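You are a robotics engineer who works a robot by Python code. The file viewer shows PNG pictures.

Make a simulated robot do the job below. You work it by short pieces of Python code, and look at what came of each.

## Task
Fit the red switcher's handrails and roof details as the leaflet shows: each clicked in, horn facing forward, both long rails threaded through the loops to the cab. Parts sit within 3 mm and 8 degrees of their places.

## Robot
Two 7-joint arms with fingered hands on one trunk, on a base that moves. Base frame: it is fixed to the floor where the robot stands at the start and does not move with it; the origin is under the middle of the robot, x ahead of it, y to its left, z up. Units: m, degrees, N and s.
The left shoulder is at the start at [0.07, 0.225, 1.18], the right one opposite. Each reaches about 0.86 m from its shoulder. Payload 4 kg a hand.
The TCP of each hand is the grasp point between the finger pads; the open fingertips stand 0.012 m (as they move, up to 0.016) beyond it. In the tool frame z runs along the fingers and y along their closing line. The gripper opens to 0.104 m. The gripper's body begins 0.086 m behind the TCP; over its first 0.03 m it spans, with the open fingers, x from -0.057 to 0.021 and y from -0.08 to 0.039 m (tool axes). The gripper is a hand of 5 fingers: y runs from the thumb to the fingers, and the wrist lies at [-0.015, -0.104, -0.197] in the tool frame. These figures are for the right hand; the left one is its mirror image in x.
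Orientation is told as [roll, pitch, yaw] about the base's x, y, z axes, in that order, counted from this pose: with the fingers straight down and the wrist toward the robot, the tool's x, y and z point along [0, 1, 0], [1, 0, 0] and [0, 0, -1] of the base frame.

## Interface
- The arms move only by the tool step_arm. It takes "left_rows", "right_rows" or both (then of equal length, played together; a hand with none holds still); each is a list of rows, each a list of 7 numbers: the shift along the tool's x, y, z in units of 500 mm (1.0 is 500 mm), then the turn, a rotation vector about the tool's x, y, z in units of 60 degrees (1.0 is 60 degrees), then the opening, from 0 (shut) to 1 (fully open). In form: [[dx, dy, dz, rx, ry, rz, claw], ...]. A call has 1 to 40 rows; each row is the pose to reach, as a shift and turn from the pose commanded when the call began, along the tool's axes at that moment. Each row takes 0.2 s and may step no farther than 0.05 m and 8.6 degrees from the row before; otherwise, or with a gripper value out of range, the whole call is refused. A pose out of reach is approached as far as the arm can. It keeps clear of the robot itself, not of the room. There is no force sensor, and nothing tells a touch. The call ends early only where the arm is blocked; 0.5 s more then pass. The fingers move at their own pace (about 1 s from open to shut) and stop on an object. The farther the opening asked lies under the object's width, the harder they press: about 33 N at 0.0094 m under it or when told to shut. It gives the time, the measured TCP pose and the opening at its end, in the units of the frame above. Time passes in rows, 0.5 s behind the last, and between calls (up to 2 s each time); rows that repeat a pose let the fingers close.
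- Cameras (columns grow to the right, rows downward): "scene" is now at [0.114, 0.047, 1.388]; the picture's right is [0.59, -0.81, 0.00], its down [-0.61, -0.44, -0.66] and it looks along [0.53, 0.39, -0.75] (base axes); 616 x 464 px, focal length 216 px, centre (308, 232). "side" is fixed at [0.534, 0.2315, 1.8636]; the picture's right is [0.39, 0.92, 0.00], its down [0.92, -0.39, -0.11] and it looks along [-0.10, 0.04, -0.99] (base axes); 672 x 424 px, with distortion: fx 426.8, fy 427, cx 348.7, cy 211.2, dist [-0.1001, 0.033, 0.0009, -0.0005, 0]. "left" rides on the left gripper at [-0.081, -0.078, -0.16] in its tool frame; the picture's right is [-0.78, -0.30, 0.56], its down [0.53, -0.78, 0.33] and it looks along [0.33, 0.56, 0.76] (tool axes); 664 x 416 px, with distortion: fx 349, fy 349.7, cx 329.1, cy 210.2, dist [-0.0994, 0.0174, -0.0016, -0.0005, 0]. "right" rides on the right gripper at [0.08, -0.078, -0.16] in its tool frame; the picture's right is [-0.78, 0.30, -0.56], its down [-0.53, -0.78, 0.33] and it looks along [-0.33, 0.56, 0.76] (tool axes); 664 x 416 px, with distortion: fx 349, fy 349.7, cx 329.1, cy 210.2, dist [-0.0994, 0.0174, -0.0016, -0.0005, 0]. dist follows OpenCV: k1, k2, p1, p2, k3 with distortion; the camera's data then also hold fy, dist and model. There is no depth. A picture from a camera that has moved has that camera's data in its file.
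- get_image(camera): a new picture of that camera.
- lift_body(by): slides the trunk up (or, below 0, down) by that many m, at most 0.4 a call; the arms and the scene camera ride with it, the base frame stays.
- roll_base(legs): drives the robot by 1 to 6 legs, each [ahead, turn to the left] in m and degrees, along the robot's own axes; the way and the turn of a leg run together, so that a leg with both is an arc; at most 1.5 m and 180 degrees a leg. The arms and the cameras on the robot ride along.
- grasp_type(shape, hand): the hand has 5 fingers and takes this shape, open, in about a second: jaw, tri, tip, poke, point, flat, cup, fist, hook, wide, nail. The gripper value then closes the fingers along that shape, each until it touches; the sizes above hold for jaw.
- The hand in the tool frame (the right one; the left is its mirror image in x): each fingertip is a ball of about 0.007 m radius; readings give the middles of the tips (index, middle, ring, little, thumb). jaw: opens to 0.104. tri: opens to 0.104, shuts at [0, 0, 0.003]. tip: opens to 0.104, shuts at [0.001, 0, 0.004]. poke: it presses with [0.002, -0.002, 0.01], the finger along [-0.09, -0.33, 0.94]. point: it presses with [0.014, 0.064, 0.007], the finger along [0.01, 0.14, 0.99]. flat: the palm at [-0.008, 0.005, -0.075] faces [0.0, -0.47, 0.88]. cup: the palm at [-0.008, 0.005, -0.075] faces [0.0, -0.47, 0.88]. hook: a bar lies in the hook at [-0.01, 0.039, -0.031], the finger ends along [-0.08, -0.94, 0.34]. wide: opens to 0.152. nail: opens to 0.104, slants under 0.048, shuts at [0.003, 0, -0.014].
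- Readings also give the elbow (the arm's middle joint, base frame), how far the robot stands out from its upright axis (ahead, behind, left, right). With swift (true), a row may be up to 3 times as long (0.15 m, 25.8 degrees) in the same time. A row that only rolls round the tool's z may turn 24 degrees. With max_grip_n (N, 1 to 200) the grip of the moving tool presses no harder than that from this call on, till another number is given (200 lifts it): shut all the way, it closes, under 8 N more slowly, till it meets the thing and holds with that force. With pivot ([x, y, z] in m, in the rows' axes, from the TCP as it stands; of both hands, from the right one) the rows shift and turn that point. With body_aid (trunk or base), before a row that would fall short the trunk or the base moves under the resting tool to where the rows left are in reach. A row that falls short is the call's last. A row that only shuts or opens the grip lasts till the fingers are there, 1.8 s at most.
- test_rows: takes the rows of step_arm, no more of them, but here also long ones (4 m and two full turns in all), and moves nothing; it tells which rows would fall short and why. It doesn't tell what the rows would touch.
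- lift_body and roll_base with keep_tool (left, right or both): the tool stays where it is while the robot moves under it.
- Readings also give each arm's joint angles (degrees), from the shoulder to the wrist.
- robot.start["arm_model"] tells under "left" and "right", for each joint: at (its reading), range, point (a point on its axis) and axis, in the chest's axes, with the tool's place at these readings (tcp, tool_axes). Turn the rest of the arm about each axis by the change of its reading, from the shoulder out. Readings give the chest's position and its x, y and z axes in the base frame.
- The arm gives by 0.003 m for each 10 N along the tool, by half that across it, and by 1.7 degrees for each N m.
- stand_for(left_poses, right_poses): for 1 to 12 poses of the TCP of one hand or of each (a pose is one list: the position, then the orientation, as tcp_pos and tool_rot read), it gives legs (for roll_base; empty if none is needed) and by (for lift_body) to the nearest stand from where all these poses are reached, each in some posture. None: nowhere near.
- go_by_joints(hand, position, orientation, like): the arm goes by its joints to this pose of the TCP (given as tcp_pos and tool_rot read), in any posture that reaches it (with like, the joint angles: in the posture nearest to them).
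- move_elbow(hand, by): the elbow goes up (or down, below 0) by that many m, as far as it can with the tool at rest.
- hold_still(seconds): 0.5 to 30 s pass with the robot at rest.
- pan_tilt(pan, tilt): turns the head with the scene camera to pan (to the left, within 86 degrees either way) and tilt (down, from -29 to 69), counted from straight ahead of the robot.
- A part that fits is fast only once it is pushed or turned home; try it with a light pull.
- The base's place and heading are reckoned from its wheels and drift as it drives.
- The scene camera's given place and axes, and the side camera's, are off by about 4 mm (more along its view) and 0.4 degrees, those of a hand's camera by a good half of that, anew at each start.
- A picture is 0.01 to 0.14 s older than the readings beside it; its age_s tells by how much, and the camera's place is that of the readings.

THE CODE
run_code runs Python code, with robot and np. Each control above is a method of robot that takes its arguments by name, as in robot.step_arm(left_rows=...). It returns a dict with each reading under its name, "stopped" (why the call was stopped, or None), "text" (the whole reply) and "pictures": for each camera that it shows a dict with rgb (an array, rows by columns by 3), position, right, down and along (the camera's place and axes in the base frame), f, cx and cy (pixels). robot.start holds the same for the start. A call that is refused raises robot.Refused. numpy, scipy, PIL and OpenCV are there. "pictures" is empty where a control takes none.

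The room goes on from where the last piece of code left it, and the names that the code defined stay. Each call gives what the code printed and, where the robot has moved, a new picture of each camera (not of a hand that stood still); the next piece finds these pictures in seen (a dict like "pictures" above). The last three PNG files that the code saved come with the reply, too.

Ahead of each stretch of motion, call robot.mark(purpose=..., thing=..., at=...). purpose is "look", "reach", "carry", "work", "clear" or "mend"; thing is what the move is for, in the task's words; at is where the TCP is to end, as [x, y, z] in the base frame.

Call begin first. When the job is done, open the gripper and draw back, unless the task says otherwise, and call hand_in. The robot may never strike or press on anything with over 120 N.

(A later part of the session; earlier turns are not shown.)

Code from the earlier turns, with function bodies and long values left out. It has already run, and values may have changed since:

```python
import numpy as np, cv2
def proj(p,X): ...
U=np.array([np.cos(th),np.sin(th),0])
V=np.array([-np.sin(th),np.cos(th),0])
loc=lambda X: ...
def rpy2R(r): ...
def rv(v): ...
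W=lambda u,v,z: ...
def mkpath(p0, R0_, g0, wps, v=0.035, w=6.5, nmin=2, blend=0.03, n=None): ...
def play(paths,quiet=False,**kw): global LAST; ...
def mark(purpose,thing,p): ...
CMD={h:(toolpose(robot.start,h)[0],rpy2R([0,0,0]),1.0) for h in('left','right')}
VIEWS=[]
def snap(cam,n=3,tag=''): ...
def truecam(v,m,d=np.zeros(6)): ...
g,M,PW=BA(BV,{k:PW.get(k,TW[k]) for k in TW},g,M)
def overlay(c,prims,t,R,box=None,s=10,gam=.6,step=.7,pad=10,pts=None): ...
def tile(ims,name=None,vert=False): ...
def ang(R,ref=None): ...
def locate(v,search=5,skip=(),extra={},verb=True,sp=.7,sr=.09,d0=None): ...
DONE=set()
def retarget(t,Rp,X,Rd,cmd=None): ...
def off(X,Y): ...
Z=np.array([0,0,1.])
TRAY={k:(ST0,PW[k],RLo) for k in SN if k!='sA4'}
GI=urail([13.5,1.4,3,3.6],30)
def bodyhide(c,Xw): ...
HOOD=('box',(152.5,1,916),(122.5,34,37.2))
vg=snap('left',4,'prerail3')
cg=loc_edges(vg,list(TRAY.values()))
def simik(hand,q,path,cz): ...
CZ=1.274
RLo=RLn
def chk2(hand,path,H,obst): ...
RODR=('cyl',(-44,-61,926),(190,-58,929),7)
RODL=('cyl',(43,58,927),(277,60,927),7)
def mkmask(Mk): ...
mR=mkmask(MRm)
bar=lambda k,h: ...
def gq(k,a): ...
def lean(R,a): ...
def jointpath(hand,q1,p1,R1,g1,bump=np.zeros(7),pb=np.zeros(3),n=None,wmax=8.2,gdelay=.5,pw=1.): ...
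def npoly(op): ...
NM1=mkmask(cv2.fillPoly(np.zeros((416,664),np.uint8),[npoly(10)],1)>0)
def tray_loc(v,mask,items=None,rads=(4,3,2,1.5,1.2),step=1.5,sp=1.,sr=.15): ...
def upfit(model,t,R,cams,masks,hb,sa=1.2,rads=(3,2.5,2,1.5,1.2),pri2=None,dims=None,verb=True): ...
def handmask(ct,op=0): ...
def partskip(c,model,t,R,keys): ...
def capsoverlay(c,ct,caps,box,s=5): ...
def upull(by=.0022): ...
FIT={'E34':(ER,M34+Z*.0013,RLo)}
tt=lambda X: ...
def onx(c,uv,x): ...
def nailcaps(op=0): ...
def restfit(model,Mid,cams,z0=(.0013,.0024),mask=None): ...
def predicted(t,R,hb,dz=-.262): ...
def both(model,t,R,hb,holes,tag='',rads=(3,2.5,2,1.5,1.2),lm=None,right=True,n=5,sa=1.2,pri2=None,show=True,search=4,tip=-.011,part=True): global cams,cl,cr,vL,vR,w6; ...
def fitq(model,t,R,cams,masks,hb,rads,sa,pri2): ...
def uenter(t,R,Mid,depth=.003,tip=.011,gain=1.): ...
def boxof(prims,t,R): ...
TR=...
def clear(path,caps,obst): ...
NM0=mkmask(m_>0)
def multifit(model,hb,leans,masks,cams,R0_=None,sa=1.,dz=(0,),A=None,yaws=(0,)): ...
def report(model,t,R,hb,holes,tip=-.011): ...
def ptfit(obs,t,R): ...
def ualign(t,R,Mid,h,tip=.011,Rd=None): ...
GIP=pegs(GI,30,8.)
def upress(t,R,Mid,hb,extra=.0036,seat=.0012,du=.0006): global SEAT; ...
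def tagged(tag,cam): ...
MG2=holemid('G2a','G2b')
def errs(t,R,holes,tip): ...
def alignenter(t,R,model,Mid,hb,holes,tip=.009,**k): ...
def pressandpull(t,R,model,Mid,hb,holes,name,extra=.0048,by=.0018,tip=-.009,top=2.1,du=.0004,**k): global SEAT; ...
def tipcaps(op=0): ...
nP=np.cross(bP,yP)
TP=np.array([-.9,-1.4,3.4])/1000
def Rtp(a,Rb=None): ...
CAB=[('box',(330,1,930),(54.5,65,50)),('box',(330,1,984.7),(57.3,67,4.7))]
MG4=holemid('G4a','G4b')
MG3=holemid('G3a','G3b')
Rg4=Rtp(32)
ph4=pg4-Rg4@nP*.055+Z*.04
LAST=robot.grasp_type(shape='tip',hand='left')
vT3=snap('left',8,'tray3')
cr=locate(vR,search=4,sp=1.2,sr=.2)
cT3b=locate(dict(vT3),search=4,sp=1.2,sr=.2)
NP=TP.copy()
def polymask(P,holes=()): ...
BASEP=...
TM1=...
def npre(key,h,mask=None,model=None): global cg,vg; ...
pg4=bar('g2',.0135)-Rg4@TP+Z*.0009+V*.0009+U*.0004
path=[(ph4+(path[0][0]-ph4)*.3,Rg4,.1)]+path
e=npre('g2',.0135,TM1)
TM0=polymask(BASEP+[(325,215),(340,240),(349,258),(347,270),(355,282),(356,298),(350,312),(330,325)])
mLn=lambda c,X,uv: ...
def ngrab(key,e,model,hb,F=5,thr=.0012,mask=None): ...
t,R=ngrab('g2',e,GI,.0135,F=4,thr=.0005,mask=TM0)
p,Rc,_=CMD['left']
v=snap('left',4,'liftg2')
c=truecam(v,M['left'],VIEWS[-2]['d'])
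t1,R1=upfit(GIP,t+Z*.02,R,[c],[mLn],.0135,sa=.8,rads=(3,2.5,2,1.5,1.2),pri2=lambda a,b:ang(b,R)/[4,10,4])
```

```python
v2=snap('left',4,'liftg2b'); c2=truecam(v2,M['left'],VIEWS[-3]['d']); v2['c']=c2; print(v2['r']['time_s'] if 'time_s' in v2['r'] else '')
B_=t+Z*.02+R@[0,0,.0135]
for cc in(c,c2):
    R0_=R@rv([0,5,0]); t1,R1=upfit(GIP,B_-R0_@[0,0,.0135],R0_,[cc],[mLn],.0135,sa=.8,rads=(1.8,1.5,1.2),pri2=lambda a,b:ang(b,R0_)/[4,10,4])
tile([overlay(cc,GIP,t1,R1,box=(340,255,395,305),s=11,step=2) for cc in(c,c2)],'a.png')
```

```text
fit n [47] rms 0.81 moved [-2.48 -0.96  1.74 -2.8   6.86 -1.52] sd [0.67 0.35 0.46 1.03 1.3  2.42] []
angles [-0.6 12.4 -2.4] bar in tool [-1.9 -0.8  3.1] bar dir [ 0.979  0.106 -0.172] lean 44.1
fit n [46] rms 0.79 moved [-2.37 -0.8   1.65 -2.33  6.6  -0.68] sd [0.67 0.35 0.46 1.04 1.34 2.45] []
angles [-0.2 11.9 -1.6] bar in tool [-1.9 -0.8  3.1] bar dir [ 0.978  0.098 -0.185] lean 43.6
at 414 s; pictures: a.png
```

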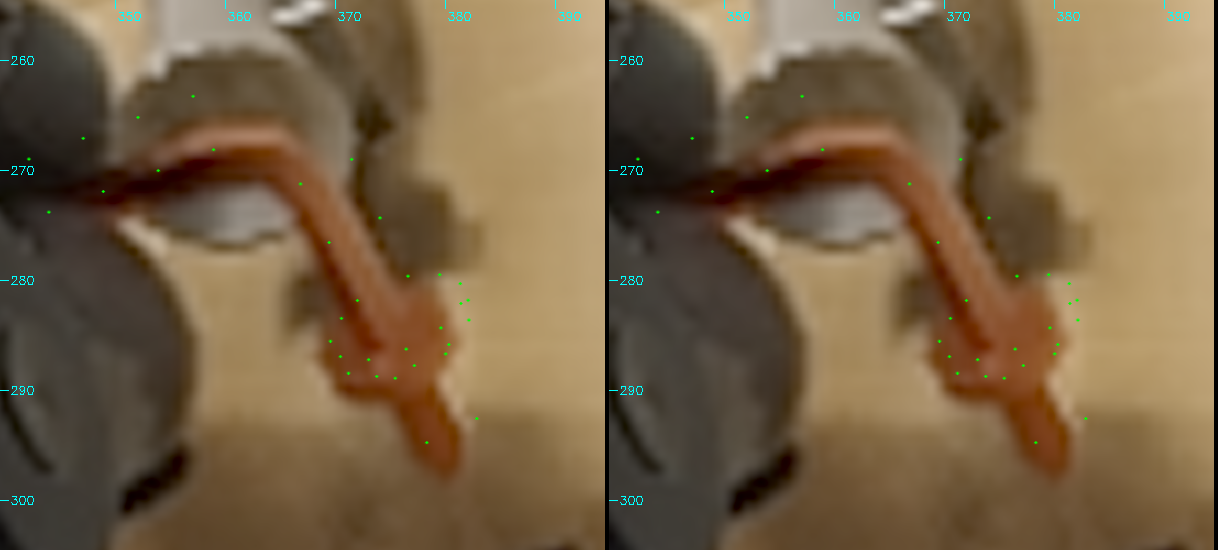

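```python
import inspect
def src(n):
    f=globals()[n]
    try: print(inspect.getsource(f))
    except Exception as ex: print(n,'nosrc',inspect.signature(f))
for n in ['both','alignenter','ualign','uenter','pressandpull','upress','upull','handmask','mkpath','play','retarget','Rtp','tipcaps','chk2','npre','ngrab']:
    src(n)
print(CMD)
print(t,R)
print(MG4, loc(MG4))
```

```text
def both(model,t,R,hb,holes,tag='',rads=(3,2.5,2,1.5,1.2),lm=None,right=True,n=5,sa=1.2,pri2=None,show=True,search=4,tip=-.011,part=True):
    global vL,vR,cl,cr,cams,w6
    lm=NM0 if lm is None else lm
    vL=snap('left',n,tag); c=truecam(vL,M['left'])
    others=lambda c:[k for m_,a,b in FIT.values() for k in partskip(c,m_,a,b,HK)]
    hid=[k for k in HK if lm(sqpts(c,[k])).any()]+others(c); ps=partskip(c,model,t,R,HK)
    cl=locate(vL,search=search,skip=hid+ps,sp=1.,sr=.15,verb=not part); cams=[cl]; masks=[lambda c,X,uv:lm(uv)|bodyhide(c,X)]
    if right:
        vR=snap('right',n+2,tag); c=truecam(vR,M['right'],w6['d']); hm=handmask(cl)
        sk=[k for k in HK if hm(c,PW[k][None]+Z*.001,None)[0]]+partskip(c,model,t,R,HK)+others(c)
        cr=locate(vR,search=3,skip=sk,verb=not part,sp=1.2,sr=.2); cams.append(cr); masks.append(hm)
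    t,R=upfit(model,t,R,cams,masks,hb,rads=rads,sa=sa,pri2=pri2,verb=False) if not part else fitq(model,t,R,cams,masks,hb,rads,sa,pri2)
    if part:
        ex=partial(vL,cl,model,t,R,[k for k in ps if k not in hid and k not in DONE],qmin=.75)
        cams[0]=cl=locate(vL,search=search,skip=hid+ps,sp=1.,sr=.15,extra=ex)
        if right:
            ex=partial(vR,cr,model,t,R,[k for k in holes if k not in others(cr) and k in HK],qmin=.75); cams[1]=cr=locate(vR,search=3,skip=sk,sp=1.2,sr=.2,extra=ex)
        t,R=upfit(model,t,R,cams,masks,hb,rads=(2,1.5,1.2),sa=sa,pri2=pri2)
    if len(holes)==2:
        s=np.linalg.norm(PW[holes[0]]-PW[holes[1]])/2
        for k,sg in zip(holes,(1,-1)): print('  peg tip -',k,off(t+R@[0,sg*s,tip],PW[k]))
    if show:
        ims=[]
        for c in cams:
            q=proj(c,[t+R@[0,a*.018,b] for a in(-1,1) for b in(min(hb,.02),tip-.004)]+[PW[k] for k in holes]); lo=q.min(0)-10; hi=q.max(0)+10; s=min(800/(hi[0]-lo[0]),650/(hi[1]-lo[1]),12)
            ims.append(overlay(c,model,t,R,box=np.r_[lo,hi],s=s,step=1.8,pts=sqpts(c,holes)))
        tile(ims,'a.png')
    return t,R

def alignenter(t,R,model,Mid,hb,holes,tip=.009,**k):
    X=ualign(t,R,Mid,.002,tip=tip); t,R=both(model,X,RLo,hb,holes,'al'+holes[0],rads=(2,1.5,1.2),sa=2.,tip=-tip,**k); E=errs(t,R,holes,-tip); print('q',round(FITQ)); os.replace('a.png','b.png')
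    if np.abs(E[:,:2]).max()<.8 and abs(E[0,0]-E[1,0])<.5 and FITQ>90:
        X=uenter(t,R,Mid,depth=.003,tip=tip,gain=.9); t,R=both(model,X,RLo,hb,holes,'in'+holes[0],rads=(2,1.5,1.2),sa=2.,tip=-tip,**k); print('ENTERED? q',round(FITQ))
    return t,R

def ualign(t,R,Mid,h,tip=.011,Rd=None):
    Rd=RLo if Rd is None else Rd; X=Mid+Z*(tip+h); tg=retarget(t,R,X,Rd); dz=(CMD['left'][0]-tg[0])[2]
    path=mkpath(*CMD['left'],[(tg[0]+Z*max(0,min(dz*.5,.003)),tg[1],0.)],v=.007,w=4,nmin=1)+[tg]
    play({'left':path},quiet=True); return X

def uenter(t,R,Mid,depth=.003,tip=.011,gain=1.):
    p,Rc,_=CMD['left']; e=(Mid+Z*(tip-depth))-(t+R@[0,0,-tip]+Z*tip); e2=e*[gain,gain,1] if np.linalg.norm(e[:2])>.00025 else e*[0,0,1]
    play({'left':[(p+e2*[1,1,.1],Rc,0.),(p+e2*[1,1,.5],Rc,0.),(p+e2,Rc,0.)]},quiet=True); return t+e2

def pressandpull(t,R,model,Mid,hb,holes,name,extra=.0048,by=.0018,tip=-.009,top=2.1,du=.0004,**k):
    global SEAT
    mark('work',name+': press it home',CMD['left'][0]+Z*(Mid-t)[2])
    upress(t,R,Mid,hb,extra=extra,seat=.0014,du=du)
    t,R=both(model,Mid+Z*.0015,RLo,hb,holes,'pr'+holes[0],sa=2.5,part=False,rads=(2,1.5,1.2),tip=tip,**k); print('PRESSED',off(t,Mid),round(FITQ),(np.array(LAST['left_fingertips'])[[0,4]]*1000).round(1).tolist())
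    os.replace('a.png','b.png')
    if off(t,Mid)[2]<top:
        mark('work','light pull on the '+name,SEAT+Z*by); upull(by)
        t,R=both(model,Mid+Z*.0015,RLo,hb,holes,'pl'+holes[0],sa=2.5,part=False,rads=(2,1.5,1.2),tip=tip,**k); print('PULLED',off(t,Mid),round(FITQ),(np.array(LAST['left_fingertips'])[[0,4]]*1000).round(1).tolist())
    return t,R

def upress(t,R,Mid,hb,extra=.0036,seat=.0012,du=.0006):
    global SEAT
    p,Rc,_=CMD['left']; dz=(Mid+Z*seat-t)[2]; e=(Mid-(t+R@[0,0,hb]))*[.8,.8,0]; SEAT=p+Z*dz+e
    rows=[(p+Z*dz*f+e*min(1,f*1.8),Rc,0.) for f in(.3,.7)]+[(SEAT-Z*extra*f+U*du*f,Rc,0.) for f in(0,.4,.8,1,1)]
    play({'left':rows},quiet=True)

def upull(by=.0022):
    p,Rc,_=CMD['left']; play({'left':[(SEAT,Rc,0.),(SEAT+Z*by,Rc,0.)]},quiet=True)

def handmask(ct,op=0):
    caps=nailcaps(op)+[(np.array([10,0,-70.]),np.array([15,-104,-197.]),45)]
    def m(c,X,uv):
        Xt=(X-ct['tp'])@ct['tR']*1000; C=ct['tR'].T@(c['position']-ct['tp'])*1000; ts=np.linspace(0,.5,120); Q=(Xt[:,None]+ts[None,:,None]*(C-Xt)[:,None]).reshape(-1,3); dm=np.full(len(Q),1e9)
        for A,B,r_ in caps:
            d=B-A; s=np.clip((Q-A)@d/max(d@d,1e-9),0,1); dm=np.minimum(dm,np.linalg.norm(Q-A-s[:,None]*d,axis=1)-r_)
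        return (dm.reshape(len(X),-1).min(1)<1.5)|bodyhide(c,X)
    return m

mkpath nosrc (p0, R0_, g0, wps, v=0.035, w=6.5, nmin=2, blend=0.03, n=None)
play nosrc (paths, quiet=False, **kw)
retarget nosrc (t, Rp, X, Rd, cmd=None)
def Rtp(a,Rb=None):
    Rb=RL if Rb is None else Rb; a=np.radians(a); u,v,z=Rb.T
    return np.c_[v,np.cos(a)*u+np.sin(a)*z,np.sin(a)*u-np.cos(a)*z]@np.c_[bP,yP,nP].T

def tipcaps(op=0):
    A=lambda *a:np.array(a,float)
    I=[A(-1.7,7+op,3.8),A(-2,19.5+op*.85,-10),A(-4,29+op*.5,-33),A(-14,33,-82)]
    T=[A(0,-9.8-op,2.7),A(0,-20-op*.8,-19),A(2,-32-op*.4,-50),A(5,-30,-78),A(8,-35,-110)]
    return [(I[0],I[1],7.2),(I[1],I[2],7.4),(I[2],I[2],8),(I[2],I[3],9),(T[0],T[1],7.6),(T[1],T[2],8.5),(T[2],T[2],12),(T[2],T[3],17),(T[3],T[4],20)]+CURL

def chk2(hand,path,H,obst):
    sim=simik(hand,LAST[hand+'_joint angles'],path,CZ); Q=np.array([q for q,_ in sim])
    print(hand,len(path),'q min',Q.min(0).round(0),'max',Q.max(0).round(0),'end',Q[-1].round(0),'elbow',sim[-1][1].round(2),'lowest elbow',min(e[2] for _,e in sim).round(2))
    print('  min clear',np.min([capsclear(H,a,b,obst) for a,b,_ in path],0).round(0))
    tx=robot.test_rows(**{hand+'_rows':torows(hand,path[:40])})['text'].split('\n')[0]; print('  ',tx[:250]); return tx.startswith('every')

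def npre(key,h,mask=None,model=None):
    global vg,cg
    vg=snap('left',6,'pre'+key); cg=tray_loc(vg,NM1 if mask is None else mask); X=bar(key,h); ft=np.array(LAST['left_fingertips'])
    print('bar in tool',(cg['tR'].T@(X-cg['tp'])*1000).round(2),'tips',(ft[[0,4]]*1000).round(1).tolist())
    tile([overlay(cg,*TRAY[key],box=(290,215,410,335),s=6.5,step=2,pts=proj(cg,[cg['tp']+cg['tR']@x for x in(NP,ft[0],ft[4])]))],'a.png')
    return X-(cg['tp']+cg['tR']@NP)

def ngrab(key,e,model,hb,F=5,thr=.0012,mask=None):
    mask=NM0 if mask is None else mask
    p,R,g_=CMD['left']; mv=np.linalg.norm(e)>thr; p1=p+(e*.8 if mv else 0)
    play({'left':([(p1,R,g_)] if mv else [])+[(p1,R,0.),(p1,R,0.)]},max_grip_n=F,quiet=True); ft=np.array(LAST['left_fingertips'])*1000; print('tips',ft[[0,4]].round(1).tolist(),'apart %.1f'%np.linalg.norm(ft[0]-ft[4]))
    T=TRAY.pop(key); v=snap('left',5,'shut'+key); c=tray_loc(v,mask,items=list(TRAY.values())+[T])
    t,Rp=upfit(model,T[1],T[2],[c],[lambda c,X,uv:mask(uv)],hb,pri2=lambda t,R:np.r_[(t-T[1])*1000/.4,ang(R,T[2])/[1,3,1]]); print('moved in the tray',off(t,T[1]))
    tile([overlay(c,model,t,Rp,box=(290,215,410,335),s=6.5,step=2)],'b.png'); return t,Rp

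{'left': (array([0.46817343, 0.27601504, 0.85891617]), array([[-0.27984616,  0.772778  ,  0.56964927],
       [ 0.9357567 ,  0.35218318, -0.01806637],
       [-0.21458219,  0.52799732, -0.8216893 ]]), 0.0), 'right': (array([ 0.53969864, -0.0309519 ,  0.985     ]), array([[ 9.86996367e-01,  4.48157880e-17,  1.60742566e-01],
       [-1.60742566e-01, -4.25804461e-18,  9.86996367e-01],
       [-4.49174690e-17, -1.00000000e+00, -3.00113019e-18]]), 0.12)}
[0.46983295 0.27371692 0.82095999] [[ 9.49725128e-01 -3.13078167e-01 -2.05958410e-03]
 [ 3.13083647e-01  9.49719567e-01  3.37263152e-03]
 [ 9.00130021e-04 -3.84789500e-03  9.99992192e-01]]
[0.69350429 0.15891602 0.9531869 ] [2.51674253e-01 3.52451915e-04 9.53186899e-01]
at 414 s; pictures: none, as the robot has not moved
```

```python
print({k:loc(v).round(4).tolist() for k,v in PW.items()})
print('MG3',loc(MG3),'MG4',loc(MG4))
print(FIT.keys(),DONE)
print(HOOD,CAB,TR)
a=snap('scene',3,'chk'); b=snap('side',3,'chk'); l=snap('left',3,'chk'); r=snap('right',3,'chk')
from PIL import Image
Image.fromarray(a['rgb'].astype(np.uint8)).resize((1232,928),Image.LANCZOS).save('a.png')
Image.fromarray(r['rgb'].astype(np.uint8)).resize((1328,832),Image.LANCZOS).save('b.png')
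Image.fromarray(l['rgb'].astype(np.uint8)).resize((1328,832),Image.LANCZOS).save('c.png')
```

```text
{'sA1': [0.0312, 0.2866, 0.822], 'sA2': [0.0314, 0.3315, 0.822], 'sA3': [0.0313, 0.3765, 0.822], 'sA4': [0.0315, 0.4213, 0.822], 'sB1': [0.0761, 0.2865, 0.822], 'sB2': [0.0763, 0.3315, 0.822], 'sB3': [0.0764, 0.3766, 0.822], 'sB4': [0.0764, 0.4214, 0.822], 'sA1t': [0.0315, 0.2866, 0.8689], 'sA2t': [0.0316, 0.3317, 0.869], 'sA3t': [0.0317, 0.3767, 0.869], 'sB1t': [0.0768, 0.2865, 0.869], 'sB2t': [0.0768, 0.3317, 0.869], 'sB3t': [0.0766, 0.3768, 0.8689], 'e1a': [0.1216, 0.3323, 0.8209], 'e1b': [0.1217, 0.3605, 0.821], 'e2a': [0.1218, 0.3925, 0.821], 'g1a': [0.0311, 0.1659, 0.8208], 'g1b': [0.0315, 0.1962, 0.8208], 'g2a': [0.077, 0.166, 0.8208], 'g2b': [0.0767, 0.196, 0.8209], 'g3a': [0.0315, 0.2243, 0.8208], 'g3b': [0.0317, 0.2544, 0.8209], 'g4a': [0.0768, 0.2243, 0.8208], 'g4b': [0.0767, 0.2543, 0.8208], 'st1': [0.1225, 0.256, 0.8194], 'st2': [0.1222, 0.2963, 0.8197], 'st1t': [0.1204, 0.257, 0.8473], 'st2t': [0.1214, 0.2964, 0.846], 'ring1': [0.1642, 0.1905, 0.8415], 'ring2': [0.1968, 0.1905, 0.8415], 'tip1': [0.1645, 0.4169, 0.8416], 'tip2': [0.1968, 0.4168, 0.8415], 'trayFR': [0.009, 0.1508, 0.817], 'trayFL': [0.0079, 0.4494, 0.8214], 'trayBR': [0.2115, 0.1508, 0.8057], 'trayBL': [0.2116, 0.4508, 0.8058], 'sA4t': [0.0317, 0.4217, 0.869], 'sB4t': [0.0766, 0.4218, 0.869], 'e2b': [0.1218, 0.4205, 0.821], 'L1': [0.061, 0.058, 0.8792], 'R1': [0.0618, -0.0599, 0.8792], 'G1a': [0.0434, 0.0139, 0.9532], 'G1b': [0.0436, -0.0161, 0.9532], 'L2': [0.121, 0.0584, 0.8792], 'R2': [0.1219, -0.0595, 0.8792], 'G2a': [0.1074, 0.0144, 0.9532], 'G2b': [0.1076, -0.0157, 0.9532], 'L3': [0.1811, 0.0588, 0.8792], 'R3': [0.1819, -0.0591, 0.8792], 'G3a': [0.2175, 0.0151, 0.9532], 'G3b': [0.2177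, -0.0149, 0.9532], 'L4': [0.2411, 0.0592, 0.8792], 'R4': [0.242, -0.0587, 0.8792], 'G4a': [0.2516, 0.0154, 0.9532], 'G4b': [0.2518, -0.0147, 0.9532], 'E1': [0.0031, 0.0437, 0.8792], 'E2': [0.0033, 0.0156, 0.8792], 'E3': [0.0035, -0.0184, 0.8792], 'E4': [0.0037, -0.0464, 0.8792], 'B': [0.0755, -0.0009, 0.9532], 'S1': [0.1436, -0.0004, 0.9532], 'S2': [0.1817, -0.0001, 0.9532], 'H': [0.2998, 0.0007, 0.9893], 'ring1f': [0.1647, 0.1907, 0.8415], 'ring2f': [0.1968, 0.1908, 0.8417]}
MG3 [2.17617493e-01 1.15804543e-04 9.53186899e-01] MG4 [2.51674253e-01 3.52451915e-04 9.53186899e-01]
dict_keys(['E34', 'E12', 'G1', 'G2']) {'E4', 'G2a', 'R1', 'R4', 'G2b', 'R3', 'L3', 'E1', 'G1a', 'L2', 'E3', 'E2', 'L4', 'L1', 'G1b', 'R2'}
('box', (152.5, 1, 916), (122.5, 34, 37.2)) [('box', (330, 1, 930), (54.5, 65, 50)), ('box', (330, 1, 984.7), (57.3, 67, 4.7))] [('box', (110, 290, 810), (100, 140, 10.3)), ('cyl', (119, 176, 820), (119, 176, 838), 16), ('cyl', (121, 217, 820), (121, 217, 845), 10), ('cyl', (121.5, 256.5, 820), (121.5, 256.5, 848), 10)]
at 414 s; pictures: a.png, b.png, c.png
```

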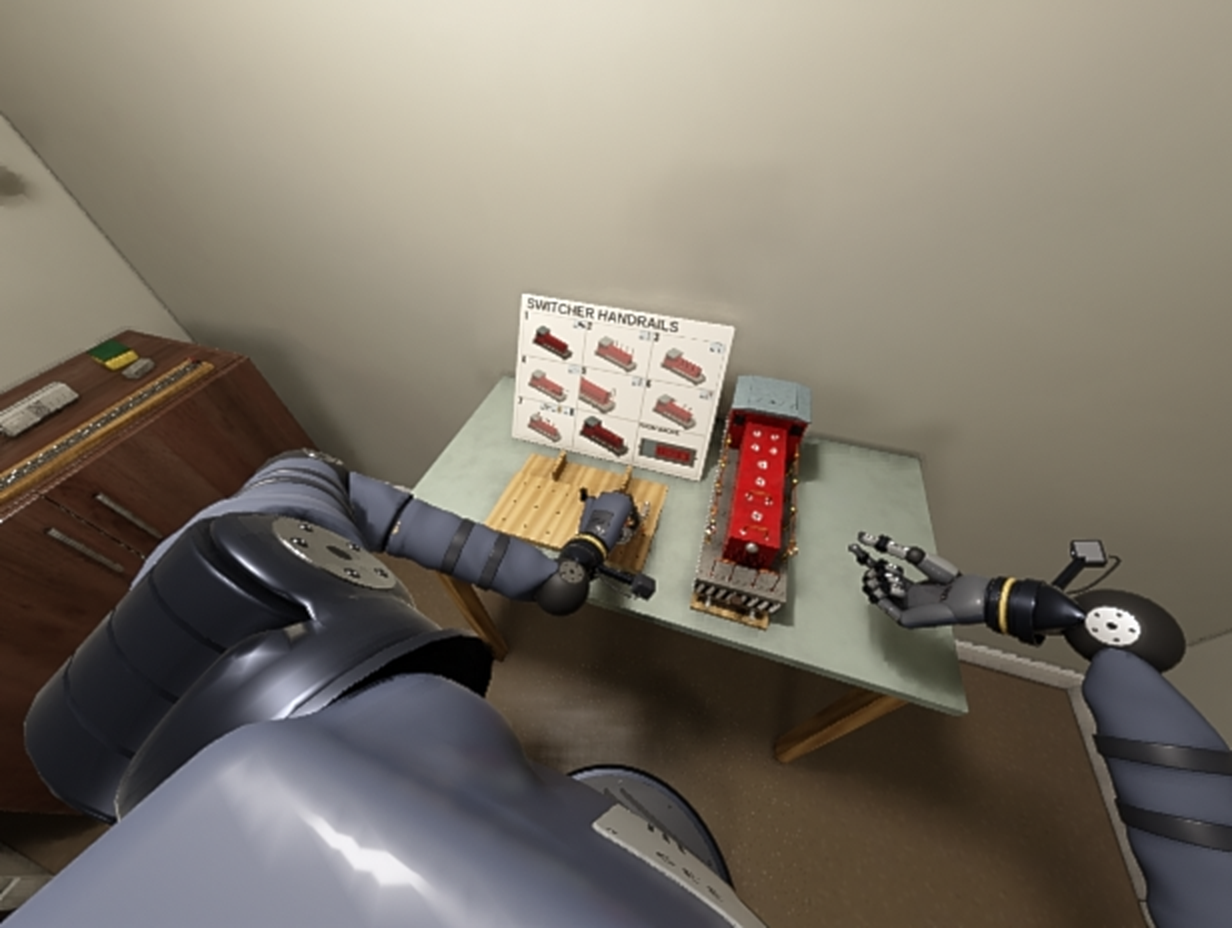

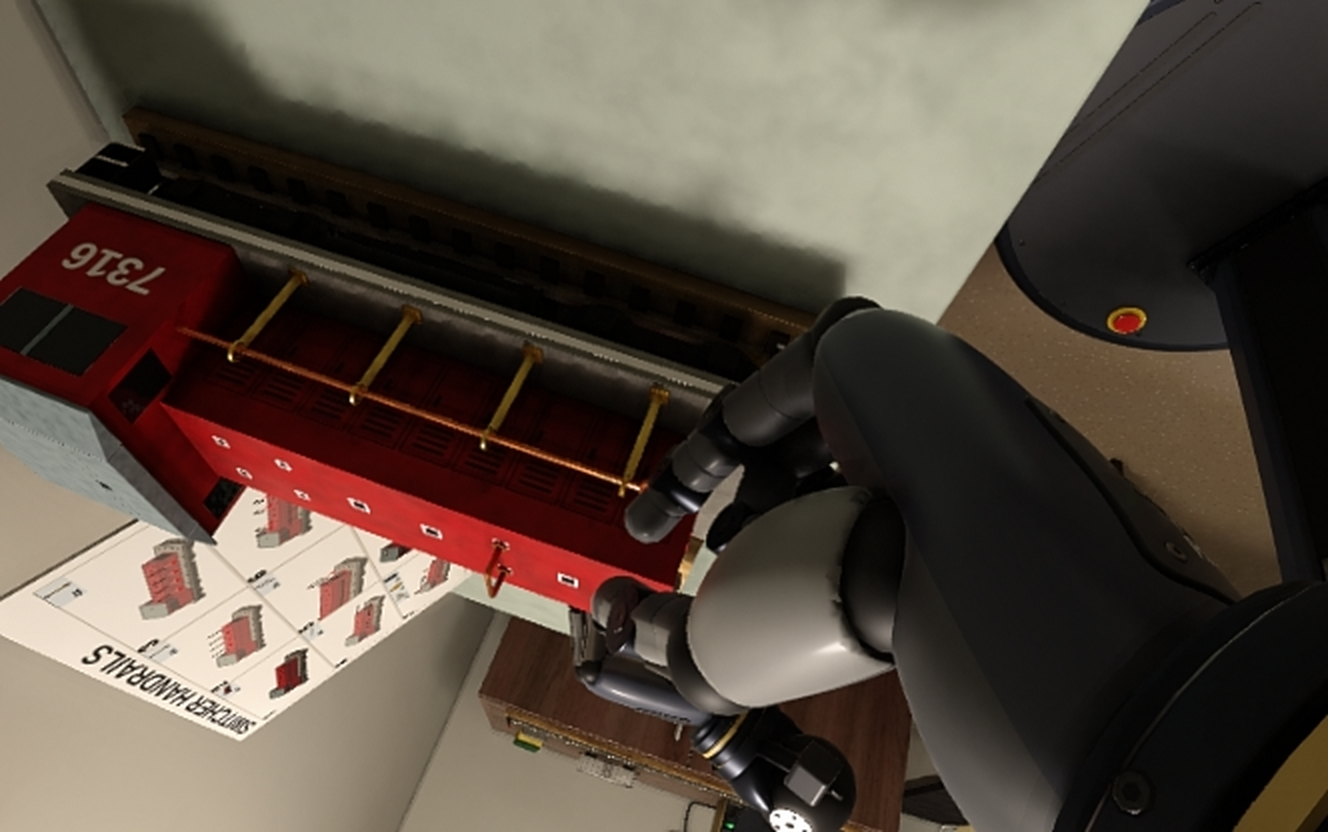

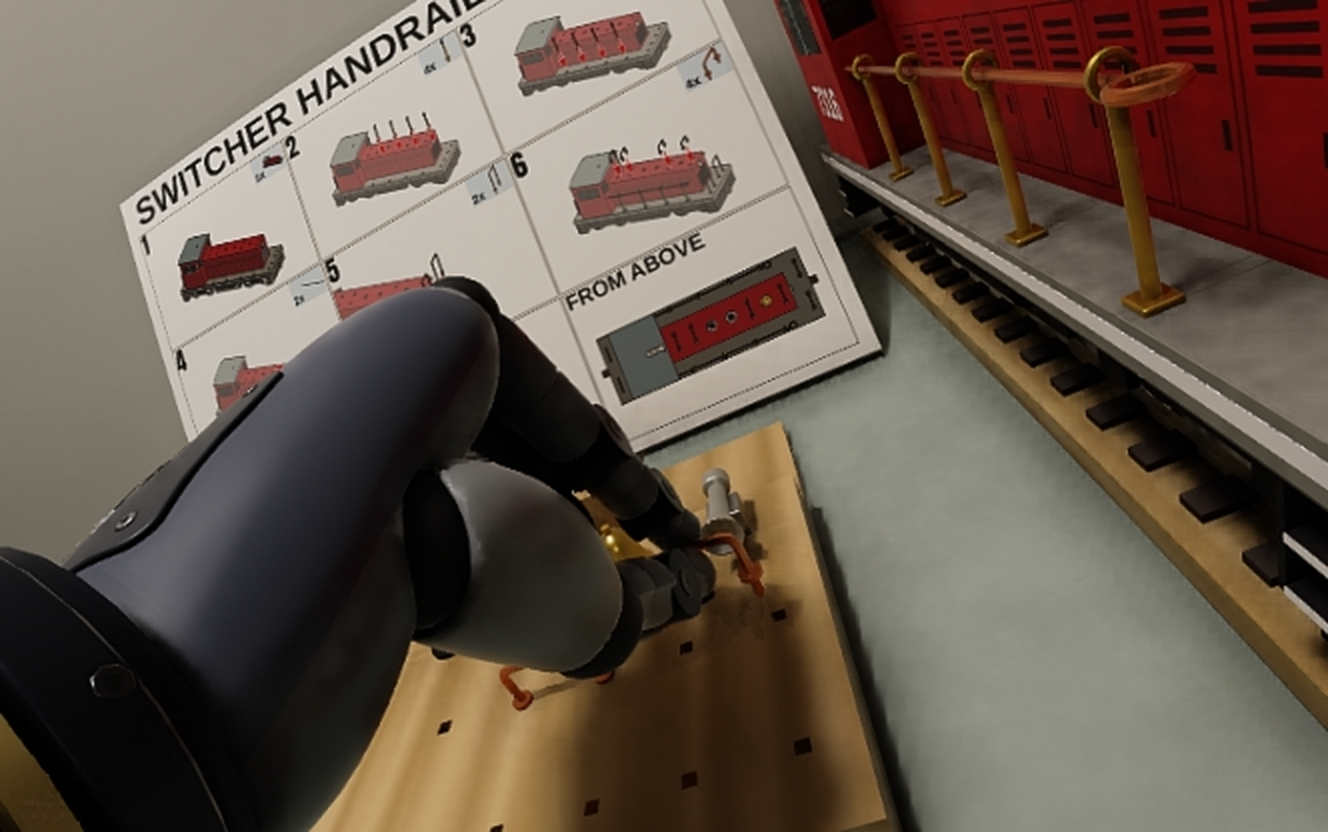

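```python
CAPF=tipcaps
def handmask(ct,op=0):
    caps=CAPF(op)+[(np.array([10,0,-70.]),np.array([15,-104,-197.]),45)]
    def m(c,X,uv):
        Xt=(X-ct['tp'])@ct['tR']*1000; C=ct['tR'].T@(c['position']-ct['tp'])*1000; ts=np.linspace(0,.5,120); Q=(Xt[:,None]+ts[None,:,None]*(C-Xt)[:,None]).reshape(-1,3); dm=np.full(len(Q),1e9)
        for A,B,r_ in caps:
            d=B-A; s=np.clip((Q-A)@d/max(d@d,1e-9),0,1); dm=np.minimum(dm,np.linalg.norm(Q-A-s[:,None]*d,axis=1)-r_)
        return (dm.reshape(len(X),-1).min(1)<1.5)|bodyhide(c,X)
    return m
hbG=.0135
barW=t+Z*.02+R@[0,0,hbG]; Rn_=R@rv([0,5,0]); tn=barW-Rn_@[0,0,hbG]
c=truecam(l,M['left'])
tile([overlay(c,GIP,tn,Rn_,box=(320,240,410,330),s=7,step=2),overlay(c,GIP,t+Z*.02,R,box=(320,240,410,330),s=7,step=2)],'a.png')
Xh=MG4+Z*.016; tg=retarget(tn,Rn_,Xh,RLo)
print(loc(tg[0]),tg[1],tg[2], 'lean',np.degrees(np.arcsin((tg[1]@nP)@U)))
p0,R0,_=CMD['left']
import scipy.spatial.transform as st_
def slerp(Ra,Rb,f): return Ra@st_.Rotation.from_rotvec(st_.Rotation.from_matrix(Ra.T@Rb).as_rotvec()*f).as_matrix()
wps=[(W(.085,.172,.915),slerp(R0,tg[1],.3),0.),(W(.15,.095,.995),slerp(R0,tg[1],.7),0.),(tg[0]+Z*.018-U*.018,tg[1],0.),(tg[0]+Z*.008-U*.003,tg[1],0.)]
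path=mkpath(*CMD['left'],wps,v=.03,blend=.03)+[(tg[0]+Z*.003,tg[1],0.),tg]
for a,b,_ in path: print((loc(a)*1000).round(0),end=' ')
print()
OB=[HOOD,RODL,RODR]+CAB+[boxof(*FIT['G1']),boxof(*FIT['G2'])]
chk2('left',path,tipcaps(0),OB)
```

```text
[0.25042942 0.0029769  0.98706386] [[-0.27774589  0.72177161  0.63395817]
 [ 0.93793443  0.34641904  0.01651845]
 [-0.20769263  0.59919913 -0.77319091]] 0.0 lean 36.94181323461112
[ 76. 183. 856.] [ 75. 182. 853.] [ 75. 182. 849.] [ 75. 181. 845.] [ 74. 179. 839.] [ 74. 178. 832.] [ 73. 176. 824.] [ 72. 174. 815.] [ 71. 172. 803.] [ 70. 169. 790.] [ 69. 166. 776.] [ 67. 162. 759.] [ 66. 159. 741.] [ 64. 154. 722.] [ 62. 150. 700.] [ 60. 145. 677.] [ 58. 140. 653.] [ 56. 134. 628.] [ 53. 129. 602.] [ 51. 123. 575.] [ 48. 117. 547.] [ 46. 111. 519.] [ 43. 105. 492.] [ 41.  99. 464.] [ 39.  93. 436.] [ 36.  87. 408.] [ 34.  81. 380.] [ 31.  75. 353.] [ 29.  69. 325.] [ 26.  63. 297.] [ 24.  58. 269.] [ 21.  52. 241.] [ 19.  46. 214.] [ 16.  40. 186.] [ 14.  34. 158.] [ 12.  28. 130.] [  9.  22. 102.] [ 7. 16. 75.] [ 4. 10. 47.] [ 2.  4. 19.] [2. 0. 8.] [ 8.  0. 36.] [15.  0. 64.] [21.  0. 92.] [ 28.   0. 119.] [ 34.   1. 147.] [ 40.   1. 175.] [ 47.   1. 203.] [ 53.   1. 231.] [ 60.   1. 258.] [ 66.   1. 286.] [ 73.   1. 314.] [ 79.   1. 342.] [ 85.   1. 370.] [ 92.   1. 397.] [ 98.   1. 425.] [105.   1. 453.] [111.   1. 481.] [118.   2. 509.] [124.   2. 536.] [130.   2. 564.] [137.   2. 592.] [143.   2. 620.] [150.   2. 648.] [156.   2. 675.] [163.   2. 703.] [169.   2. 731.] [175.   2. 758.] [181.   2. 784.] [187.   2. 809.] [193.   2. 834.] [198.   3. 856.] [203.   3. 878.] [208.   3. 897.] [212.   3. 915.] [215.   3. 932.] [219.   3. 946.] [222.   3. 959.] [224.   3. 971.] [227.   3. 980.] [229.   3. 988.] [232.   3. 995.] [235.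   3. 999.] [ 239.    3. 1000.] [242.   3. 998.] [245.   3. 997.] [247.   3. 995.] [250.   3. 990.] [250.   3. 987.] 
left 89 q min [-20060. -18060. -23652.  -1572.   -230. -16948.  -8749.] max [ 4704.  4239.   432. 16924. 32730.  4602. 23836.] end [  4704. -18037. -19055.   9093.  32017. -16946.  -7567.] elbow [0.2  0.03 1.04] lowest elbow 0.95
Traceback (most recent call last):
  File "code274", line 24, in <module>
    chk2('left',path,tipcaps(0),OB)
    ~~~~^^^^^^^^^^^^^^^^^^^^^^^^^^^
  File "code179", line 6, in chk2
    print('  min clear',np.min([capsclear(H,a,b,obst) for a,b,_ in path],0).round(0))
                                ~~~~~~~~~^^^^^^^^^^^^
UnboundLocalError: cannot access local variable 'e' where it is not associated with a value
at 414 s; pictures: a.png
```

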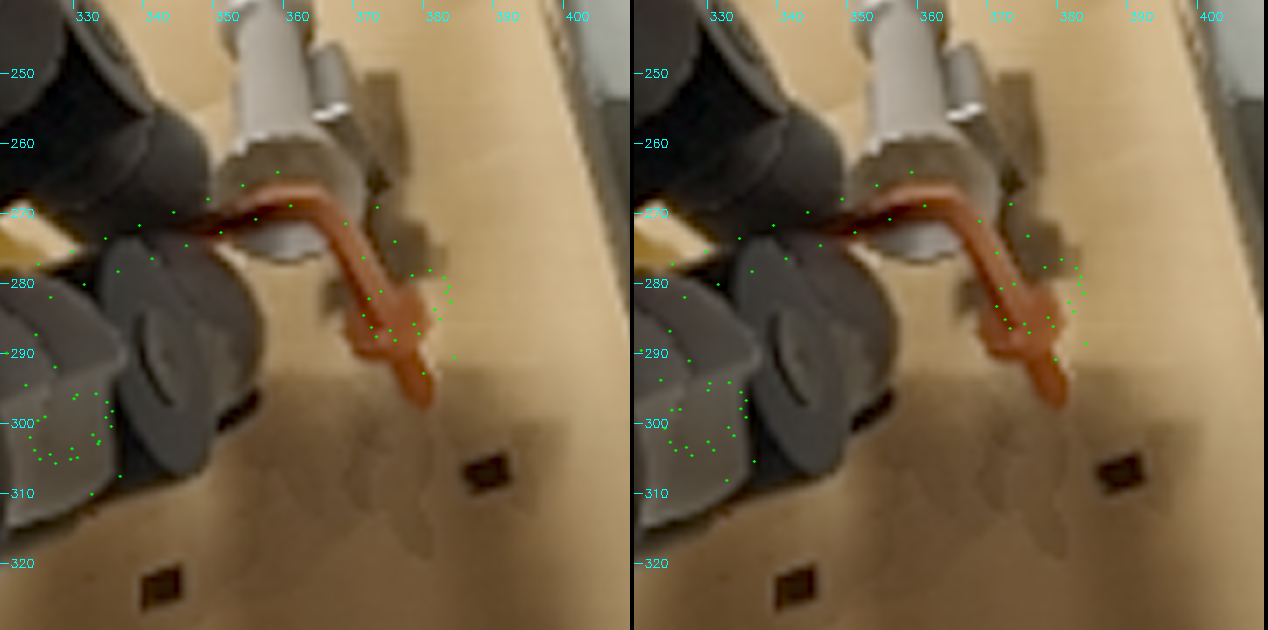

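```python
print(W(85,172,915),loc(W(85,172,915)))
print(RODL,RODR,boxof(*FIT['G1']))
fl=lambda *a:[y for x in a for y in (x if isinstance(x,list) else [x])]
OB=fl(HOOD,RODL,RODR,CAB,boxof(*FIT['G1']),boxof(*FIT['G2']))
wps=[(W(85,172,915),slerp(R0,tg[1],.3),0.),(W(150,95,1000),slerp(R0,tg[1],.7),0.),(tg[0]+Z*.018-U*.022,tg[1],0.),(tg[0]+Z*.008-U*.004,tg[1],0.)]
path=mkpath(*CMD['left'],wps,v=.03,blend=.03)+[(tg[0]+Z*.003-U*.0005,tg[1],0.),tg]
for a,b,_ in path: print((loc(a)*1000).round(0),end=' ')
print()
chk2('left',path,tipcaps(0),OB)
```

```text
[0.48050113 0.26787858 0.915     ] [0.085 0.172 0.915]
('cyl', (43, 58, 927), (277, 60, 927), 7) ('cyl', (-44, -61, 926), (190, -58, 929), 7) [('cyl', array([ 43.53830092, -13.09409472, 968.18689919]), array([ 43.37153814,  10.90532591, 968.18689919]), 1.4), ('cyl', array([ 43.55914626, -16.09402229, 954.68689919]), array([ 43.55914626, -16.09402229, 965.18689919]), 1.4), ('cyl', array([ 43.55914626, -16.09402229, 953.68689919]), array([ 43.55914626, -16.09402229, 954.68689919]), 3.6), ('cyl', array([ 43.3506928 ,  13.90525348, 954.68689919]), array([ 43.3506928 ,  13.90525348, 965.18689919]), 1.4), ('cyl', array([ 43.3506928 ,  13.90525348, 953.68689919]), array([ 43.3506928 ,  13.90525348, 954.68689919]), 3.6)]
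[ 77. 183. 863.] [ 78. 180. 874.] [ 82. 176. 895.] [ 90. 166. 919.] [103. 151. 938.] [117. 135. 956.] [130. 118. 974.] [145. 101. 991.] [ 162.   81. 1000.] [ 180.   60. 1002.] [ 198.   39. 1003.] [ 216.   18. 1004.] [ 232.    4. 1002.] [243.   3. 997.] [246.   3. 995.] [250.   3. 990.] [250.   3. 987.] 
left 17 q min [ 22.  31. -77.  93. -39. -78.  96.] max [ 50.  61. -69. 124. -17. -69. 123.] end [ 50.  31. -69.  93. -18. -69.  98.] elbow [0.3  0.38 1.09] lowest elbow 1.09
  min clear [18. 52. 62. 12.  7. 64. 79. 82. 67. 70. 40. 48. 51. 40. 49.]
   every row is in reach
at 414 s; pictures: scene, side
```

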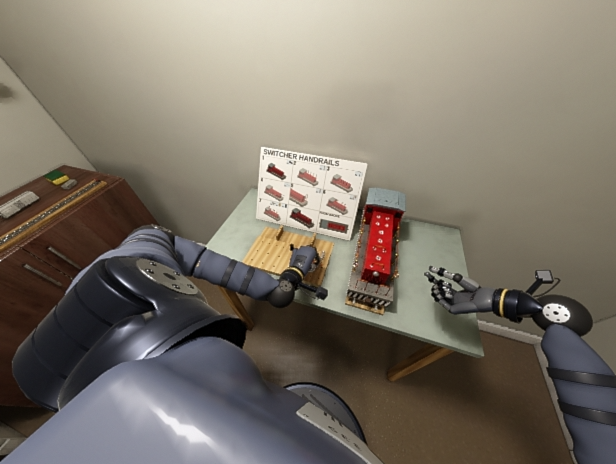

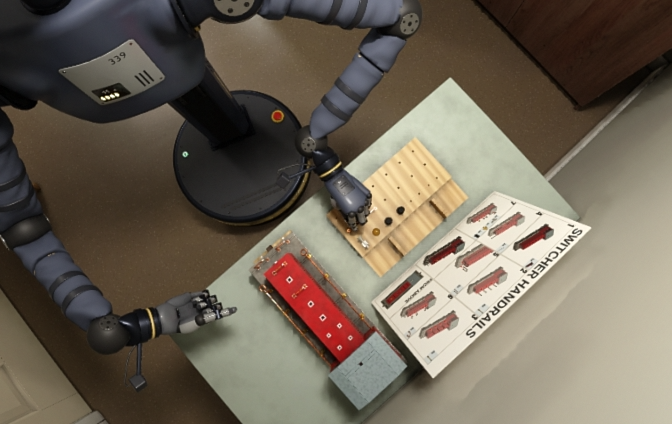

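```python
RODR=('cyl',(43,-60,927),(277,-58,927),7)
mark('carry','third grab iron',tg[0]-Z*.015)
play({'left':path},quiet=True)
print((np.array(LAST['left_fingertips'])[[0,4]]*1000).round(1).tolist())
t,R=both(GIP,Xh,RLo,hbG,['G4a','G4b'],'hovG4',lm=TM0,tip=-.009,sa=4.,rads=(4,3,2.5,2,1.5,1.2)); print(FITQ)
```

```text
[[-1.7, 4.0, 3.3], [-1.2, -10.2, 3.2]]
left marks [] rms 0.00 d [0. 0. 0. 0. 0. 0.] true-cmd [ 4.57  6.04 17.83] [ -9.64 -15.25   8.77]
right marks [] rms 0.00 d [0. 0. 0. 0. 0. 0.] true-cmd [ -5.25 -19.73 -28.03] [-19.81  -0.52   3.95]
fit n [78, 74] rms 0.86 moved [ 0.15  0.2  -0.16 -0.25  0.5  -0.39] sd [0.14 0.15 0.1  0.45 0.86 0.45] []
angles [0.5 2.5 2.7] bar in tool [  0.9 -20.8  11.5] bar dir [ 0.925  0.293 -0.24 ] lean 50.4
  peg tip - G4a [-1.08  0.84  7.14]
  peg tip - G4b [0.31 0.88 6.83]
39.57583766224397
at 417 s; pictures: scene, right, left, side, a.png
```

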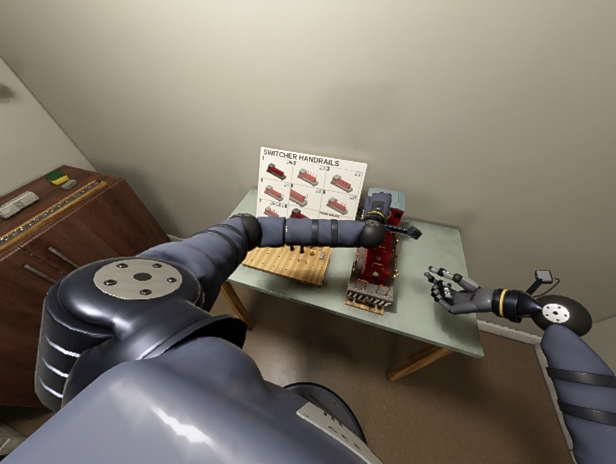

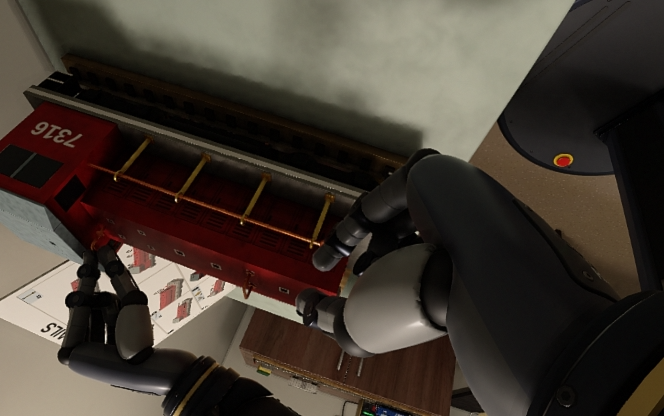

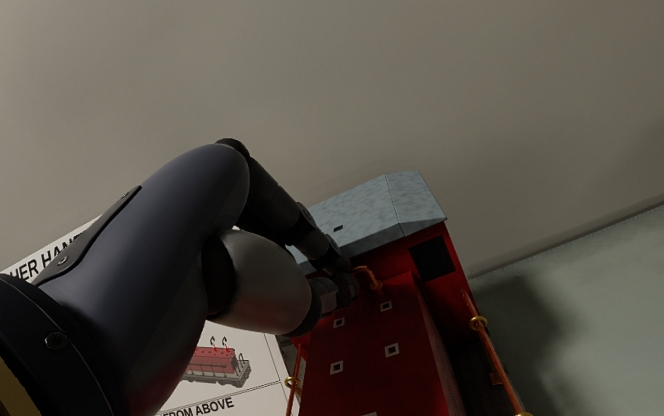

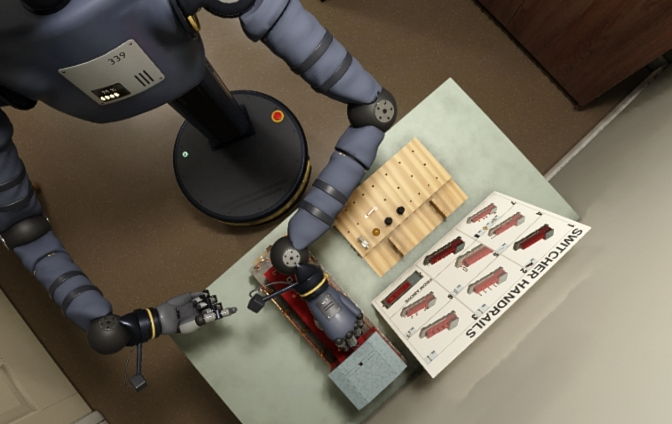

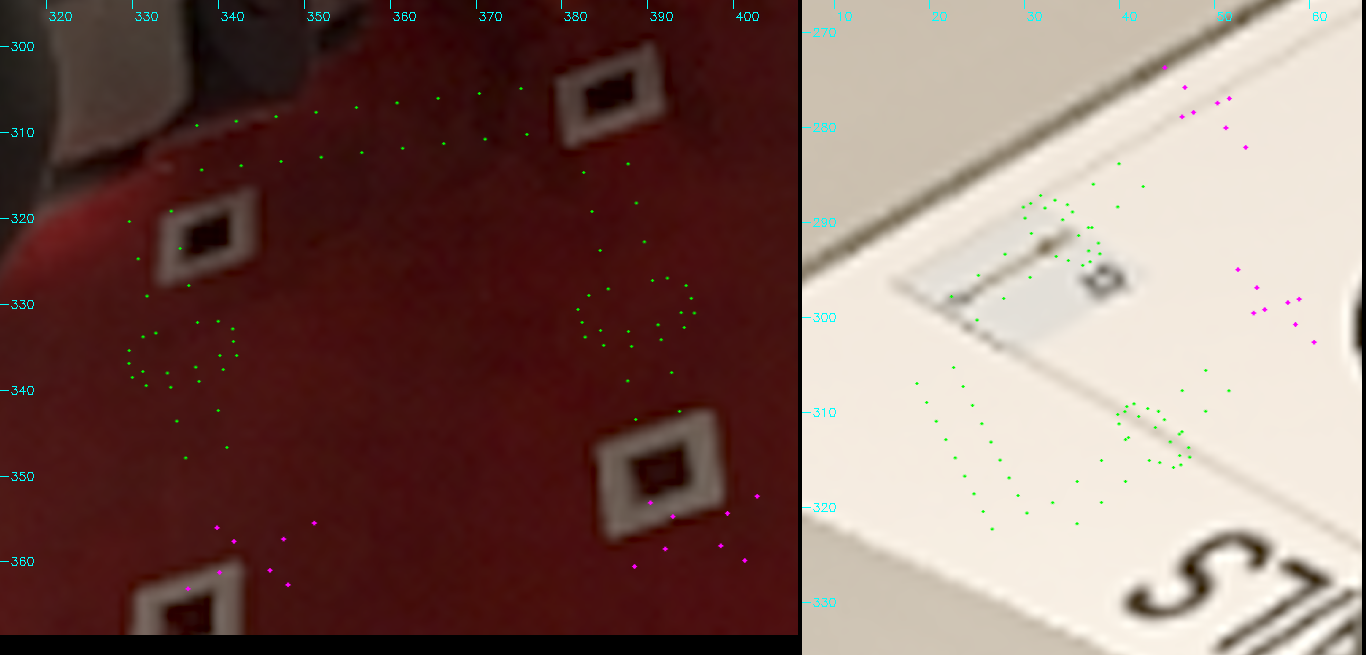

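```python
import types
for n,f in list(globals().items()):
    if isinstance(f,types.FunctionType) and f.__globals__ is globals():
        names=set(f.__code__.co_names)
        for k in f.__code__.co_consts:
            if isinstance(k,types.CodeType): names|=set(k.co_names)
        u=names&{'R0','p0','slerp','fl','st_','l','r','a','b','c','wps','tn','OB','Rn_','barW','Image'}
        if u: print(n,u)
R0=np.array([[0,1,0],[1,0,0],[0,0,-1.]]).T
print(LAST['left_tcp_pos'] if 'left_tcp_pos' in LAST else [k for k in LAST], CMD['left'][0])
```

```text
crop {'Image'}
rpy2R {'R0'}
R2rpy {'R0'}
tile {'Image'}
slerp {'st_'}
[0.6907, 0.1593, 0.9874] [0.69148192 0.16100106 0.98706386]
at 417 s; pictures: none, as the robot has not moved
```

```python
print(ang(rpy2R(LAST['left_tool_rot']),CMD['left'][1]),ang(rpy2R(LAST['right_tool_rot']),CMD['right'][1]))
t,R=both(GIP,Xh,RLo,hbG,['G4a','G4b'],'hovG4',lm=TM0,tip=-.009,sa=4.,rads=(4,3,2.5,2,1.5,1.2)); print(FITQ)
```

```text
[ 0.02026684 -0.18763407  0.02685737] [-0.16487478 -0.24999975  0.11320941]
left marks ['G3a', 'G3b', 'G4b'] rms 0.02 d [ 0.78 -0.31 -0.59 -0.01  0.02 -0.01] true-cmd [-0.14 -1.39 -0.  ] [-0.13 -0.05 -0.24]
  partial G4a 1.0 0.84 [0.43 0.19]
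right marks ['G3b', 'B', 'S1', 'S2', 'G4a'] rms 0.08 d [ 0.23  0.36 -0.47  0.03 -0.11 -0.19] true-cmd [-0.41 -0.8  -0.61] [-0.13  0.07  0.11]
fit n [63, 79] rms 0.86 moved [ 0.25  0.13 -0.07  0.3  -0.26 -0.15] sd [0.11 0.08 0.2  0.8  0.57 0.39] []
angles [ 3.  -2.8 -1.3] bar in tool [-1.4 -1.4  4.6] bar dir [ 0.965  0.137 -0.224] lean 33.7
  peg tip - G4a [ 1.65 -0.03  8.17]
  peg tip - G4b [1.   0.01 6.6 ]
81.43981475993027
at 417 s; pictures: a.png
```

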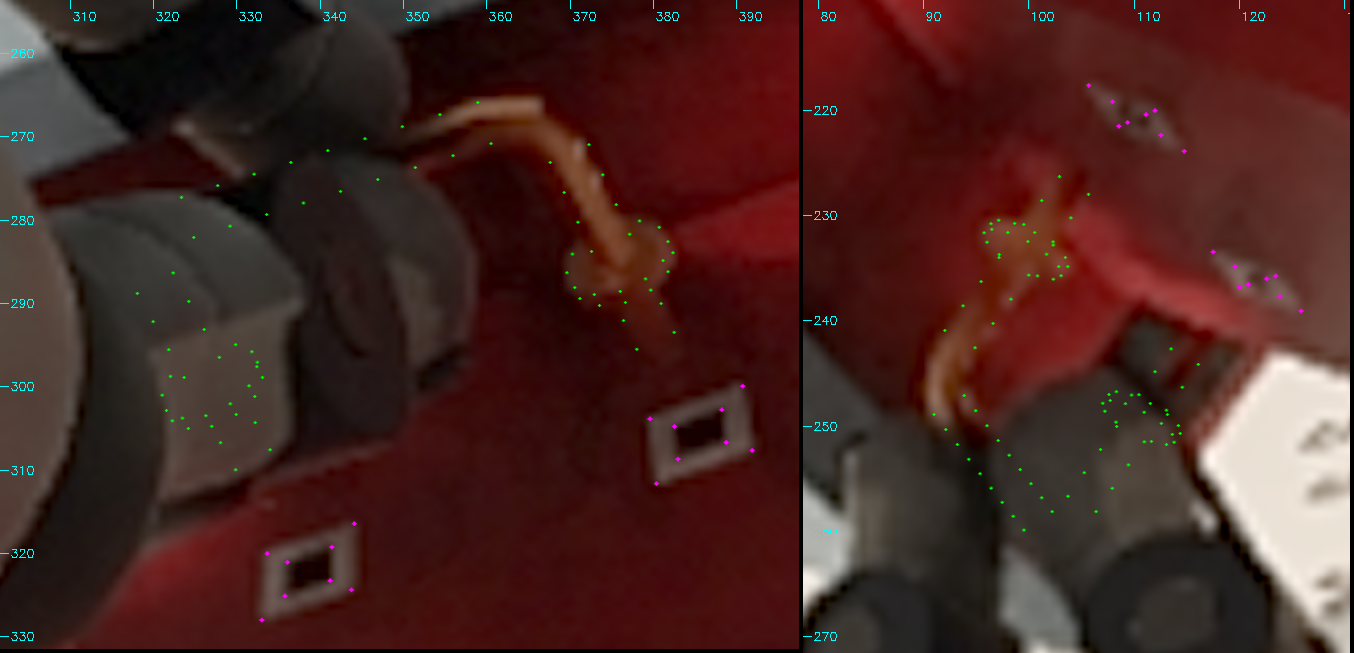

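```python
print(loc(cr['position']),LAST['right_joint angles'],[j['range'] for j in robot.start['arm_model']['right']['joints']] if 'joints' in robot.start['arm_model']['right'] else robot.start['arm_model']['right'])
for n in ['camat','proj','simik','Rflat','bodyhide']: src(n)
print(type(mR), cr.keys())
import time; t0_=time.time(); s_=simik('right',LAST['right_joint angles'],[CMD['right']]*5,CZ); print(time.time()-t0_,s_[-1])
```

```text
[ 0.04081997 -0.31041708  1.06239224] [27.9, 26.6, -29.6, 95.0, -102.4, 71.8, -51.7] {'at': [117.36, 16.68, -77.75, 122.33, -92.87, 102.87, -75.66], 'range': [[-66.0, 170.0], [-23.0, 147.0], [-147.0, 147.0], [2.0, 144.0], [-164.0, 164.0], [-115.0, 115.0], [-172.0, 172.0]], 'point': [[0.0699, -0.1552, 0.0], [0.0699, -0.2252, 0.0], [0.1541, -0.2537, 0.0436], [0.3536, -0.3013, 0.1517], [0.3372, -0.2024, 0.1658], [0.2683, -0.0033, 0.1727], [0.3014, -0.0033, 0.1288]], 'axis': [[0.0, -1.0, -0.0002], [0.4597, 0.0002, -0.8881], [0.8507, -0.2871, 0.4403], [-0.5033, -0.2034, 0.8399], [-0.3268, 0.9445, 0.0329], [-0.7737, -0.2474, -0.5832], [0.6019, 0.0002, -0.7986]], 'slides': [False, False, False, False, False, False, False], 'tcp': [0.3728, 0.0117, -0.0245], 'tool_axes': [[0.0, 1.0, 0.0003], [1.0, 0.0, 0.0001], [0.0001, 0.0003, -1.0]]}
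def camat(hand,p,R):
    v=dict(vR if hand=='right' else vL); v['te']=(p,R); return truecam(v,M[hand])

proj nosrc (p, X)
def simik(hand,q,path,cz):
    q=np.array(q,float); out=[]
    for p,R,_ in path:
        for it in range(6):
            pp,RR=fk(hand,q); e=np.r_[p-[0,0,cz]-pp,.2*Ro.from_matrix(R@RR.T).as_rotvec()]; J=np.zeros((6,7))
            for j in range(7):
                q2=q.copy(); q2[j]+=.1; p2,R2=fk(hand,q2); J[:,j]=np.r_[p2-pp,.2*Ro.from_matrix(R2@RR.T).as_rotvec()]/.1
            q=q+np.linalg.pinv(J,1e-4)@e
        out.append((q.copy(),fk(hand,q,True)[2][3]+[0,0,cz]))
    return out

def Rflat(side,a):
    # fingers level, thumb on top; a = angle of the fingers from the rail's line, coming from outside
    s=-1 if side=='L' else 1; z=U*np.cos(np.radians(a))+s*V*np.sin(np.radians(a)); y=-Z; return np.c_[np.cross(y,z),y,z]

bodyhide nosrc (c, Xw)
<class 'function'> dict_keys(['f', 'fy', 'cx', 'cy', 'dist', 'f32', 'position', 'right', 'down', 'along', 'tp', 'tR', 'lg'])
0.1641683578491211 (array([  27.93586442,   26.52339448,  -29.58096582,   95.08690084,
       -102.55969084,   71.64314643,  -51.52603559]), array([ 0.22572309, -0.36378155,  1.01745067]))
at 417 s; pictures: none, as the robot has not moved
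```

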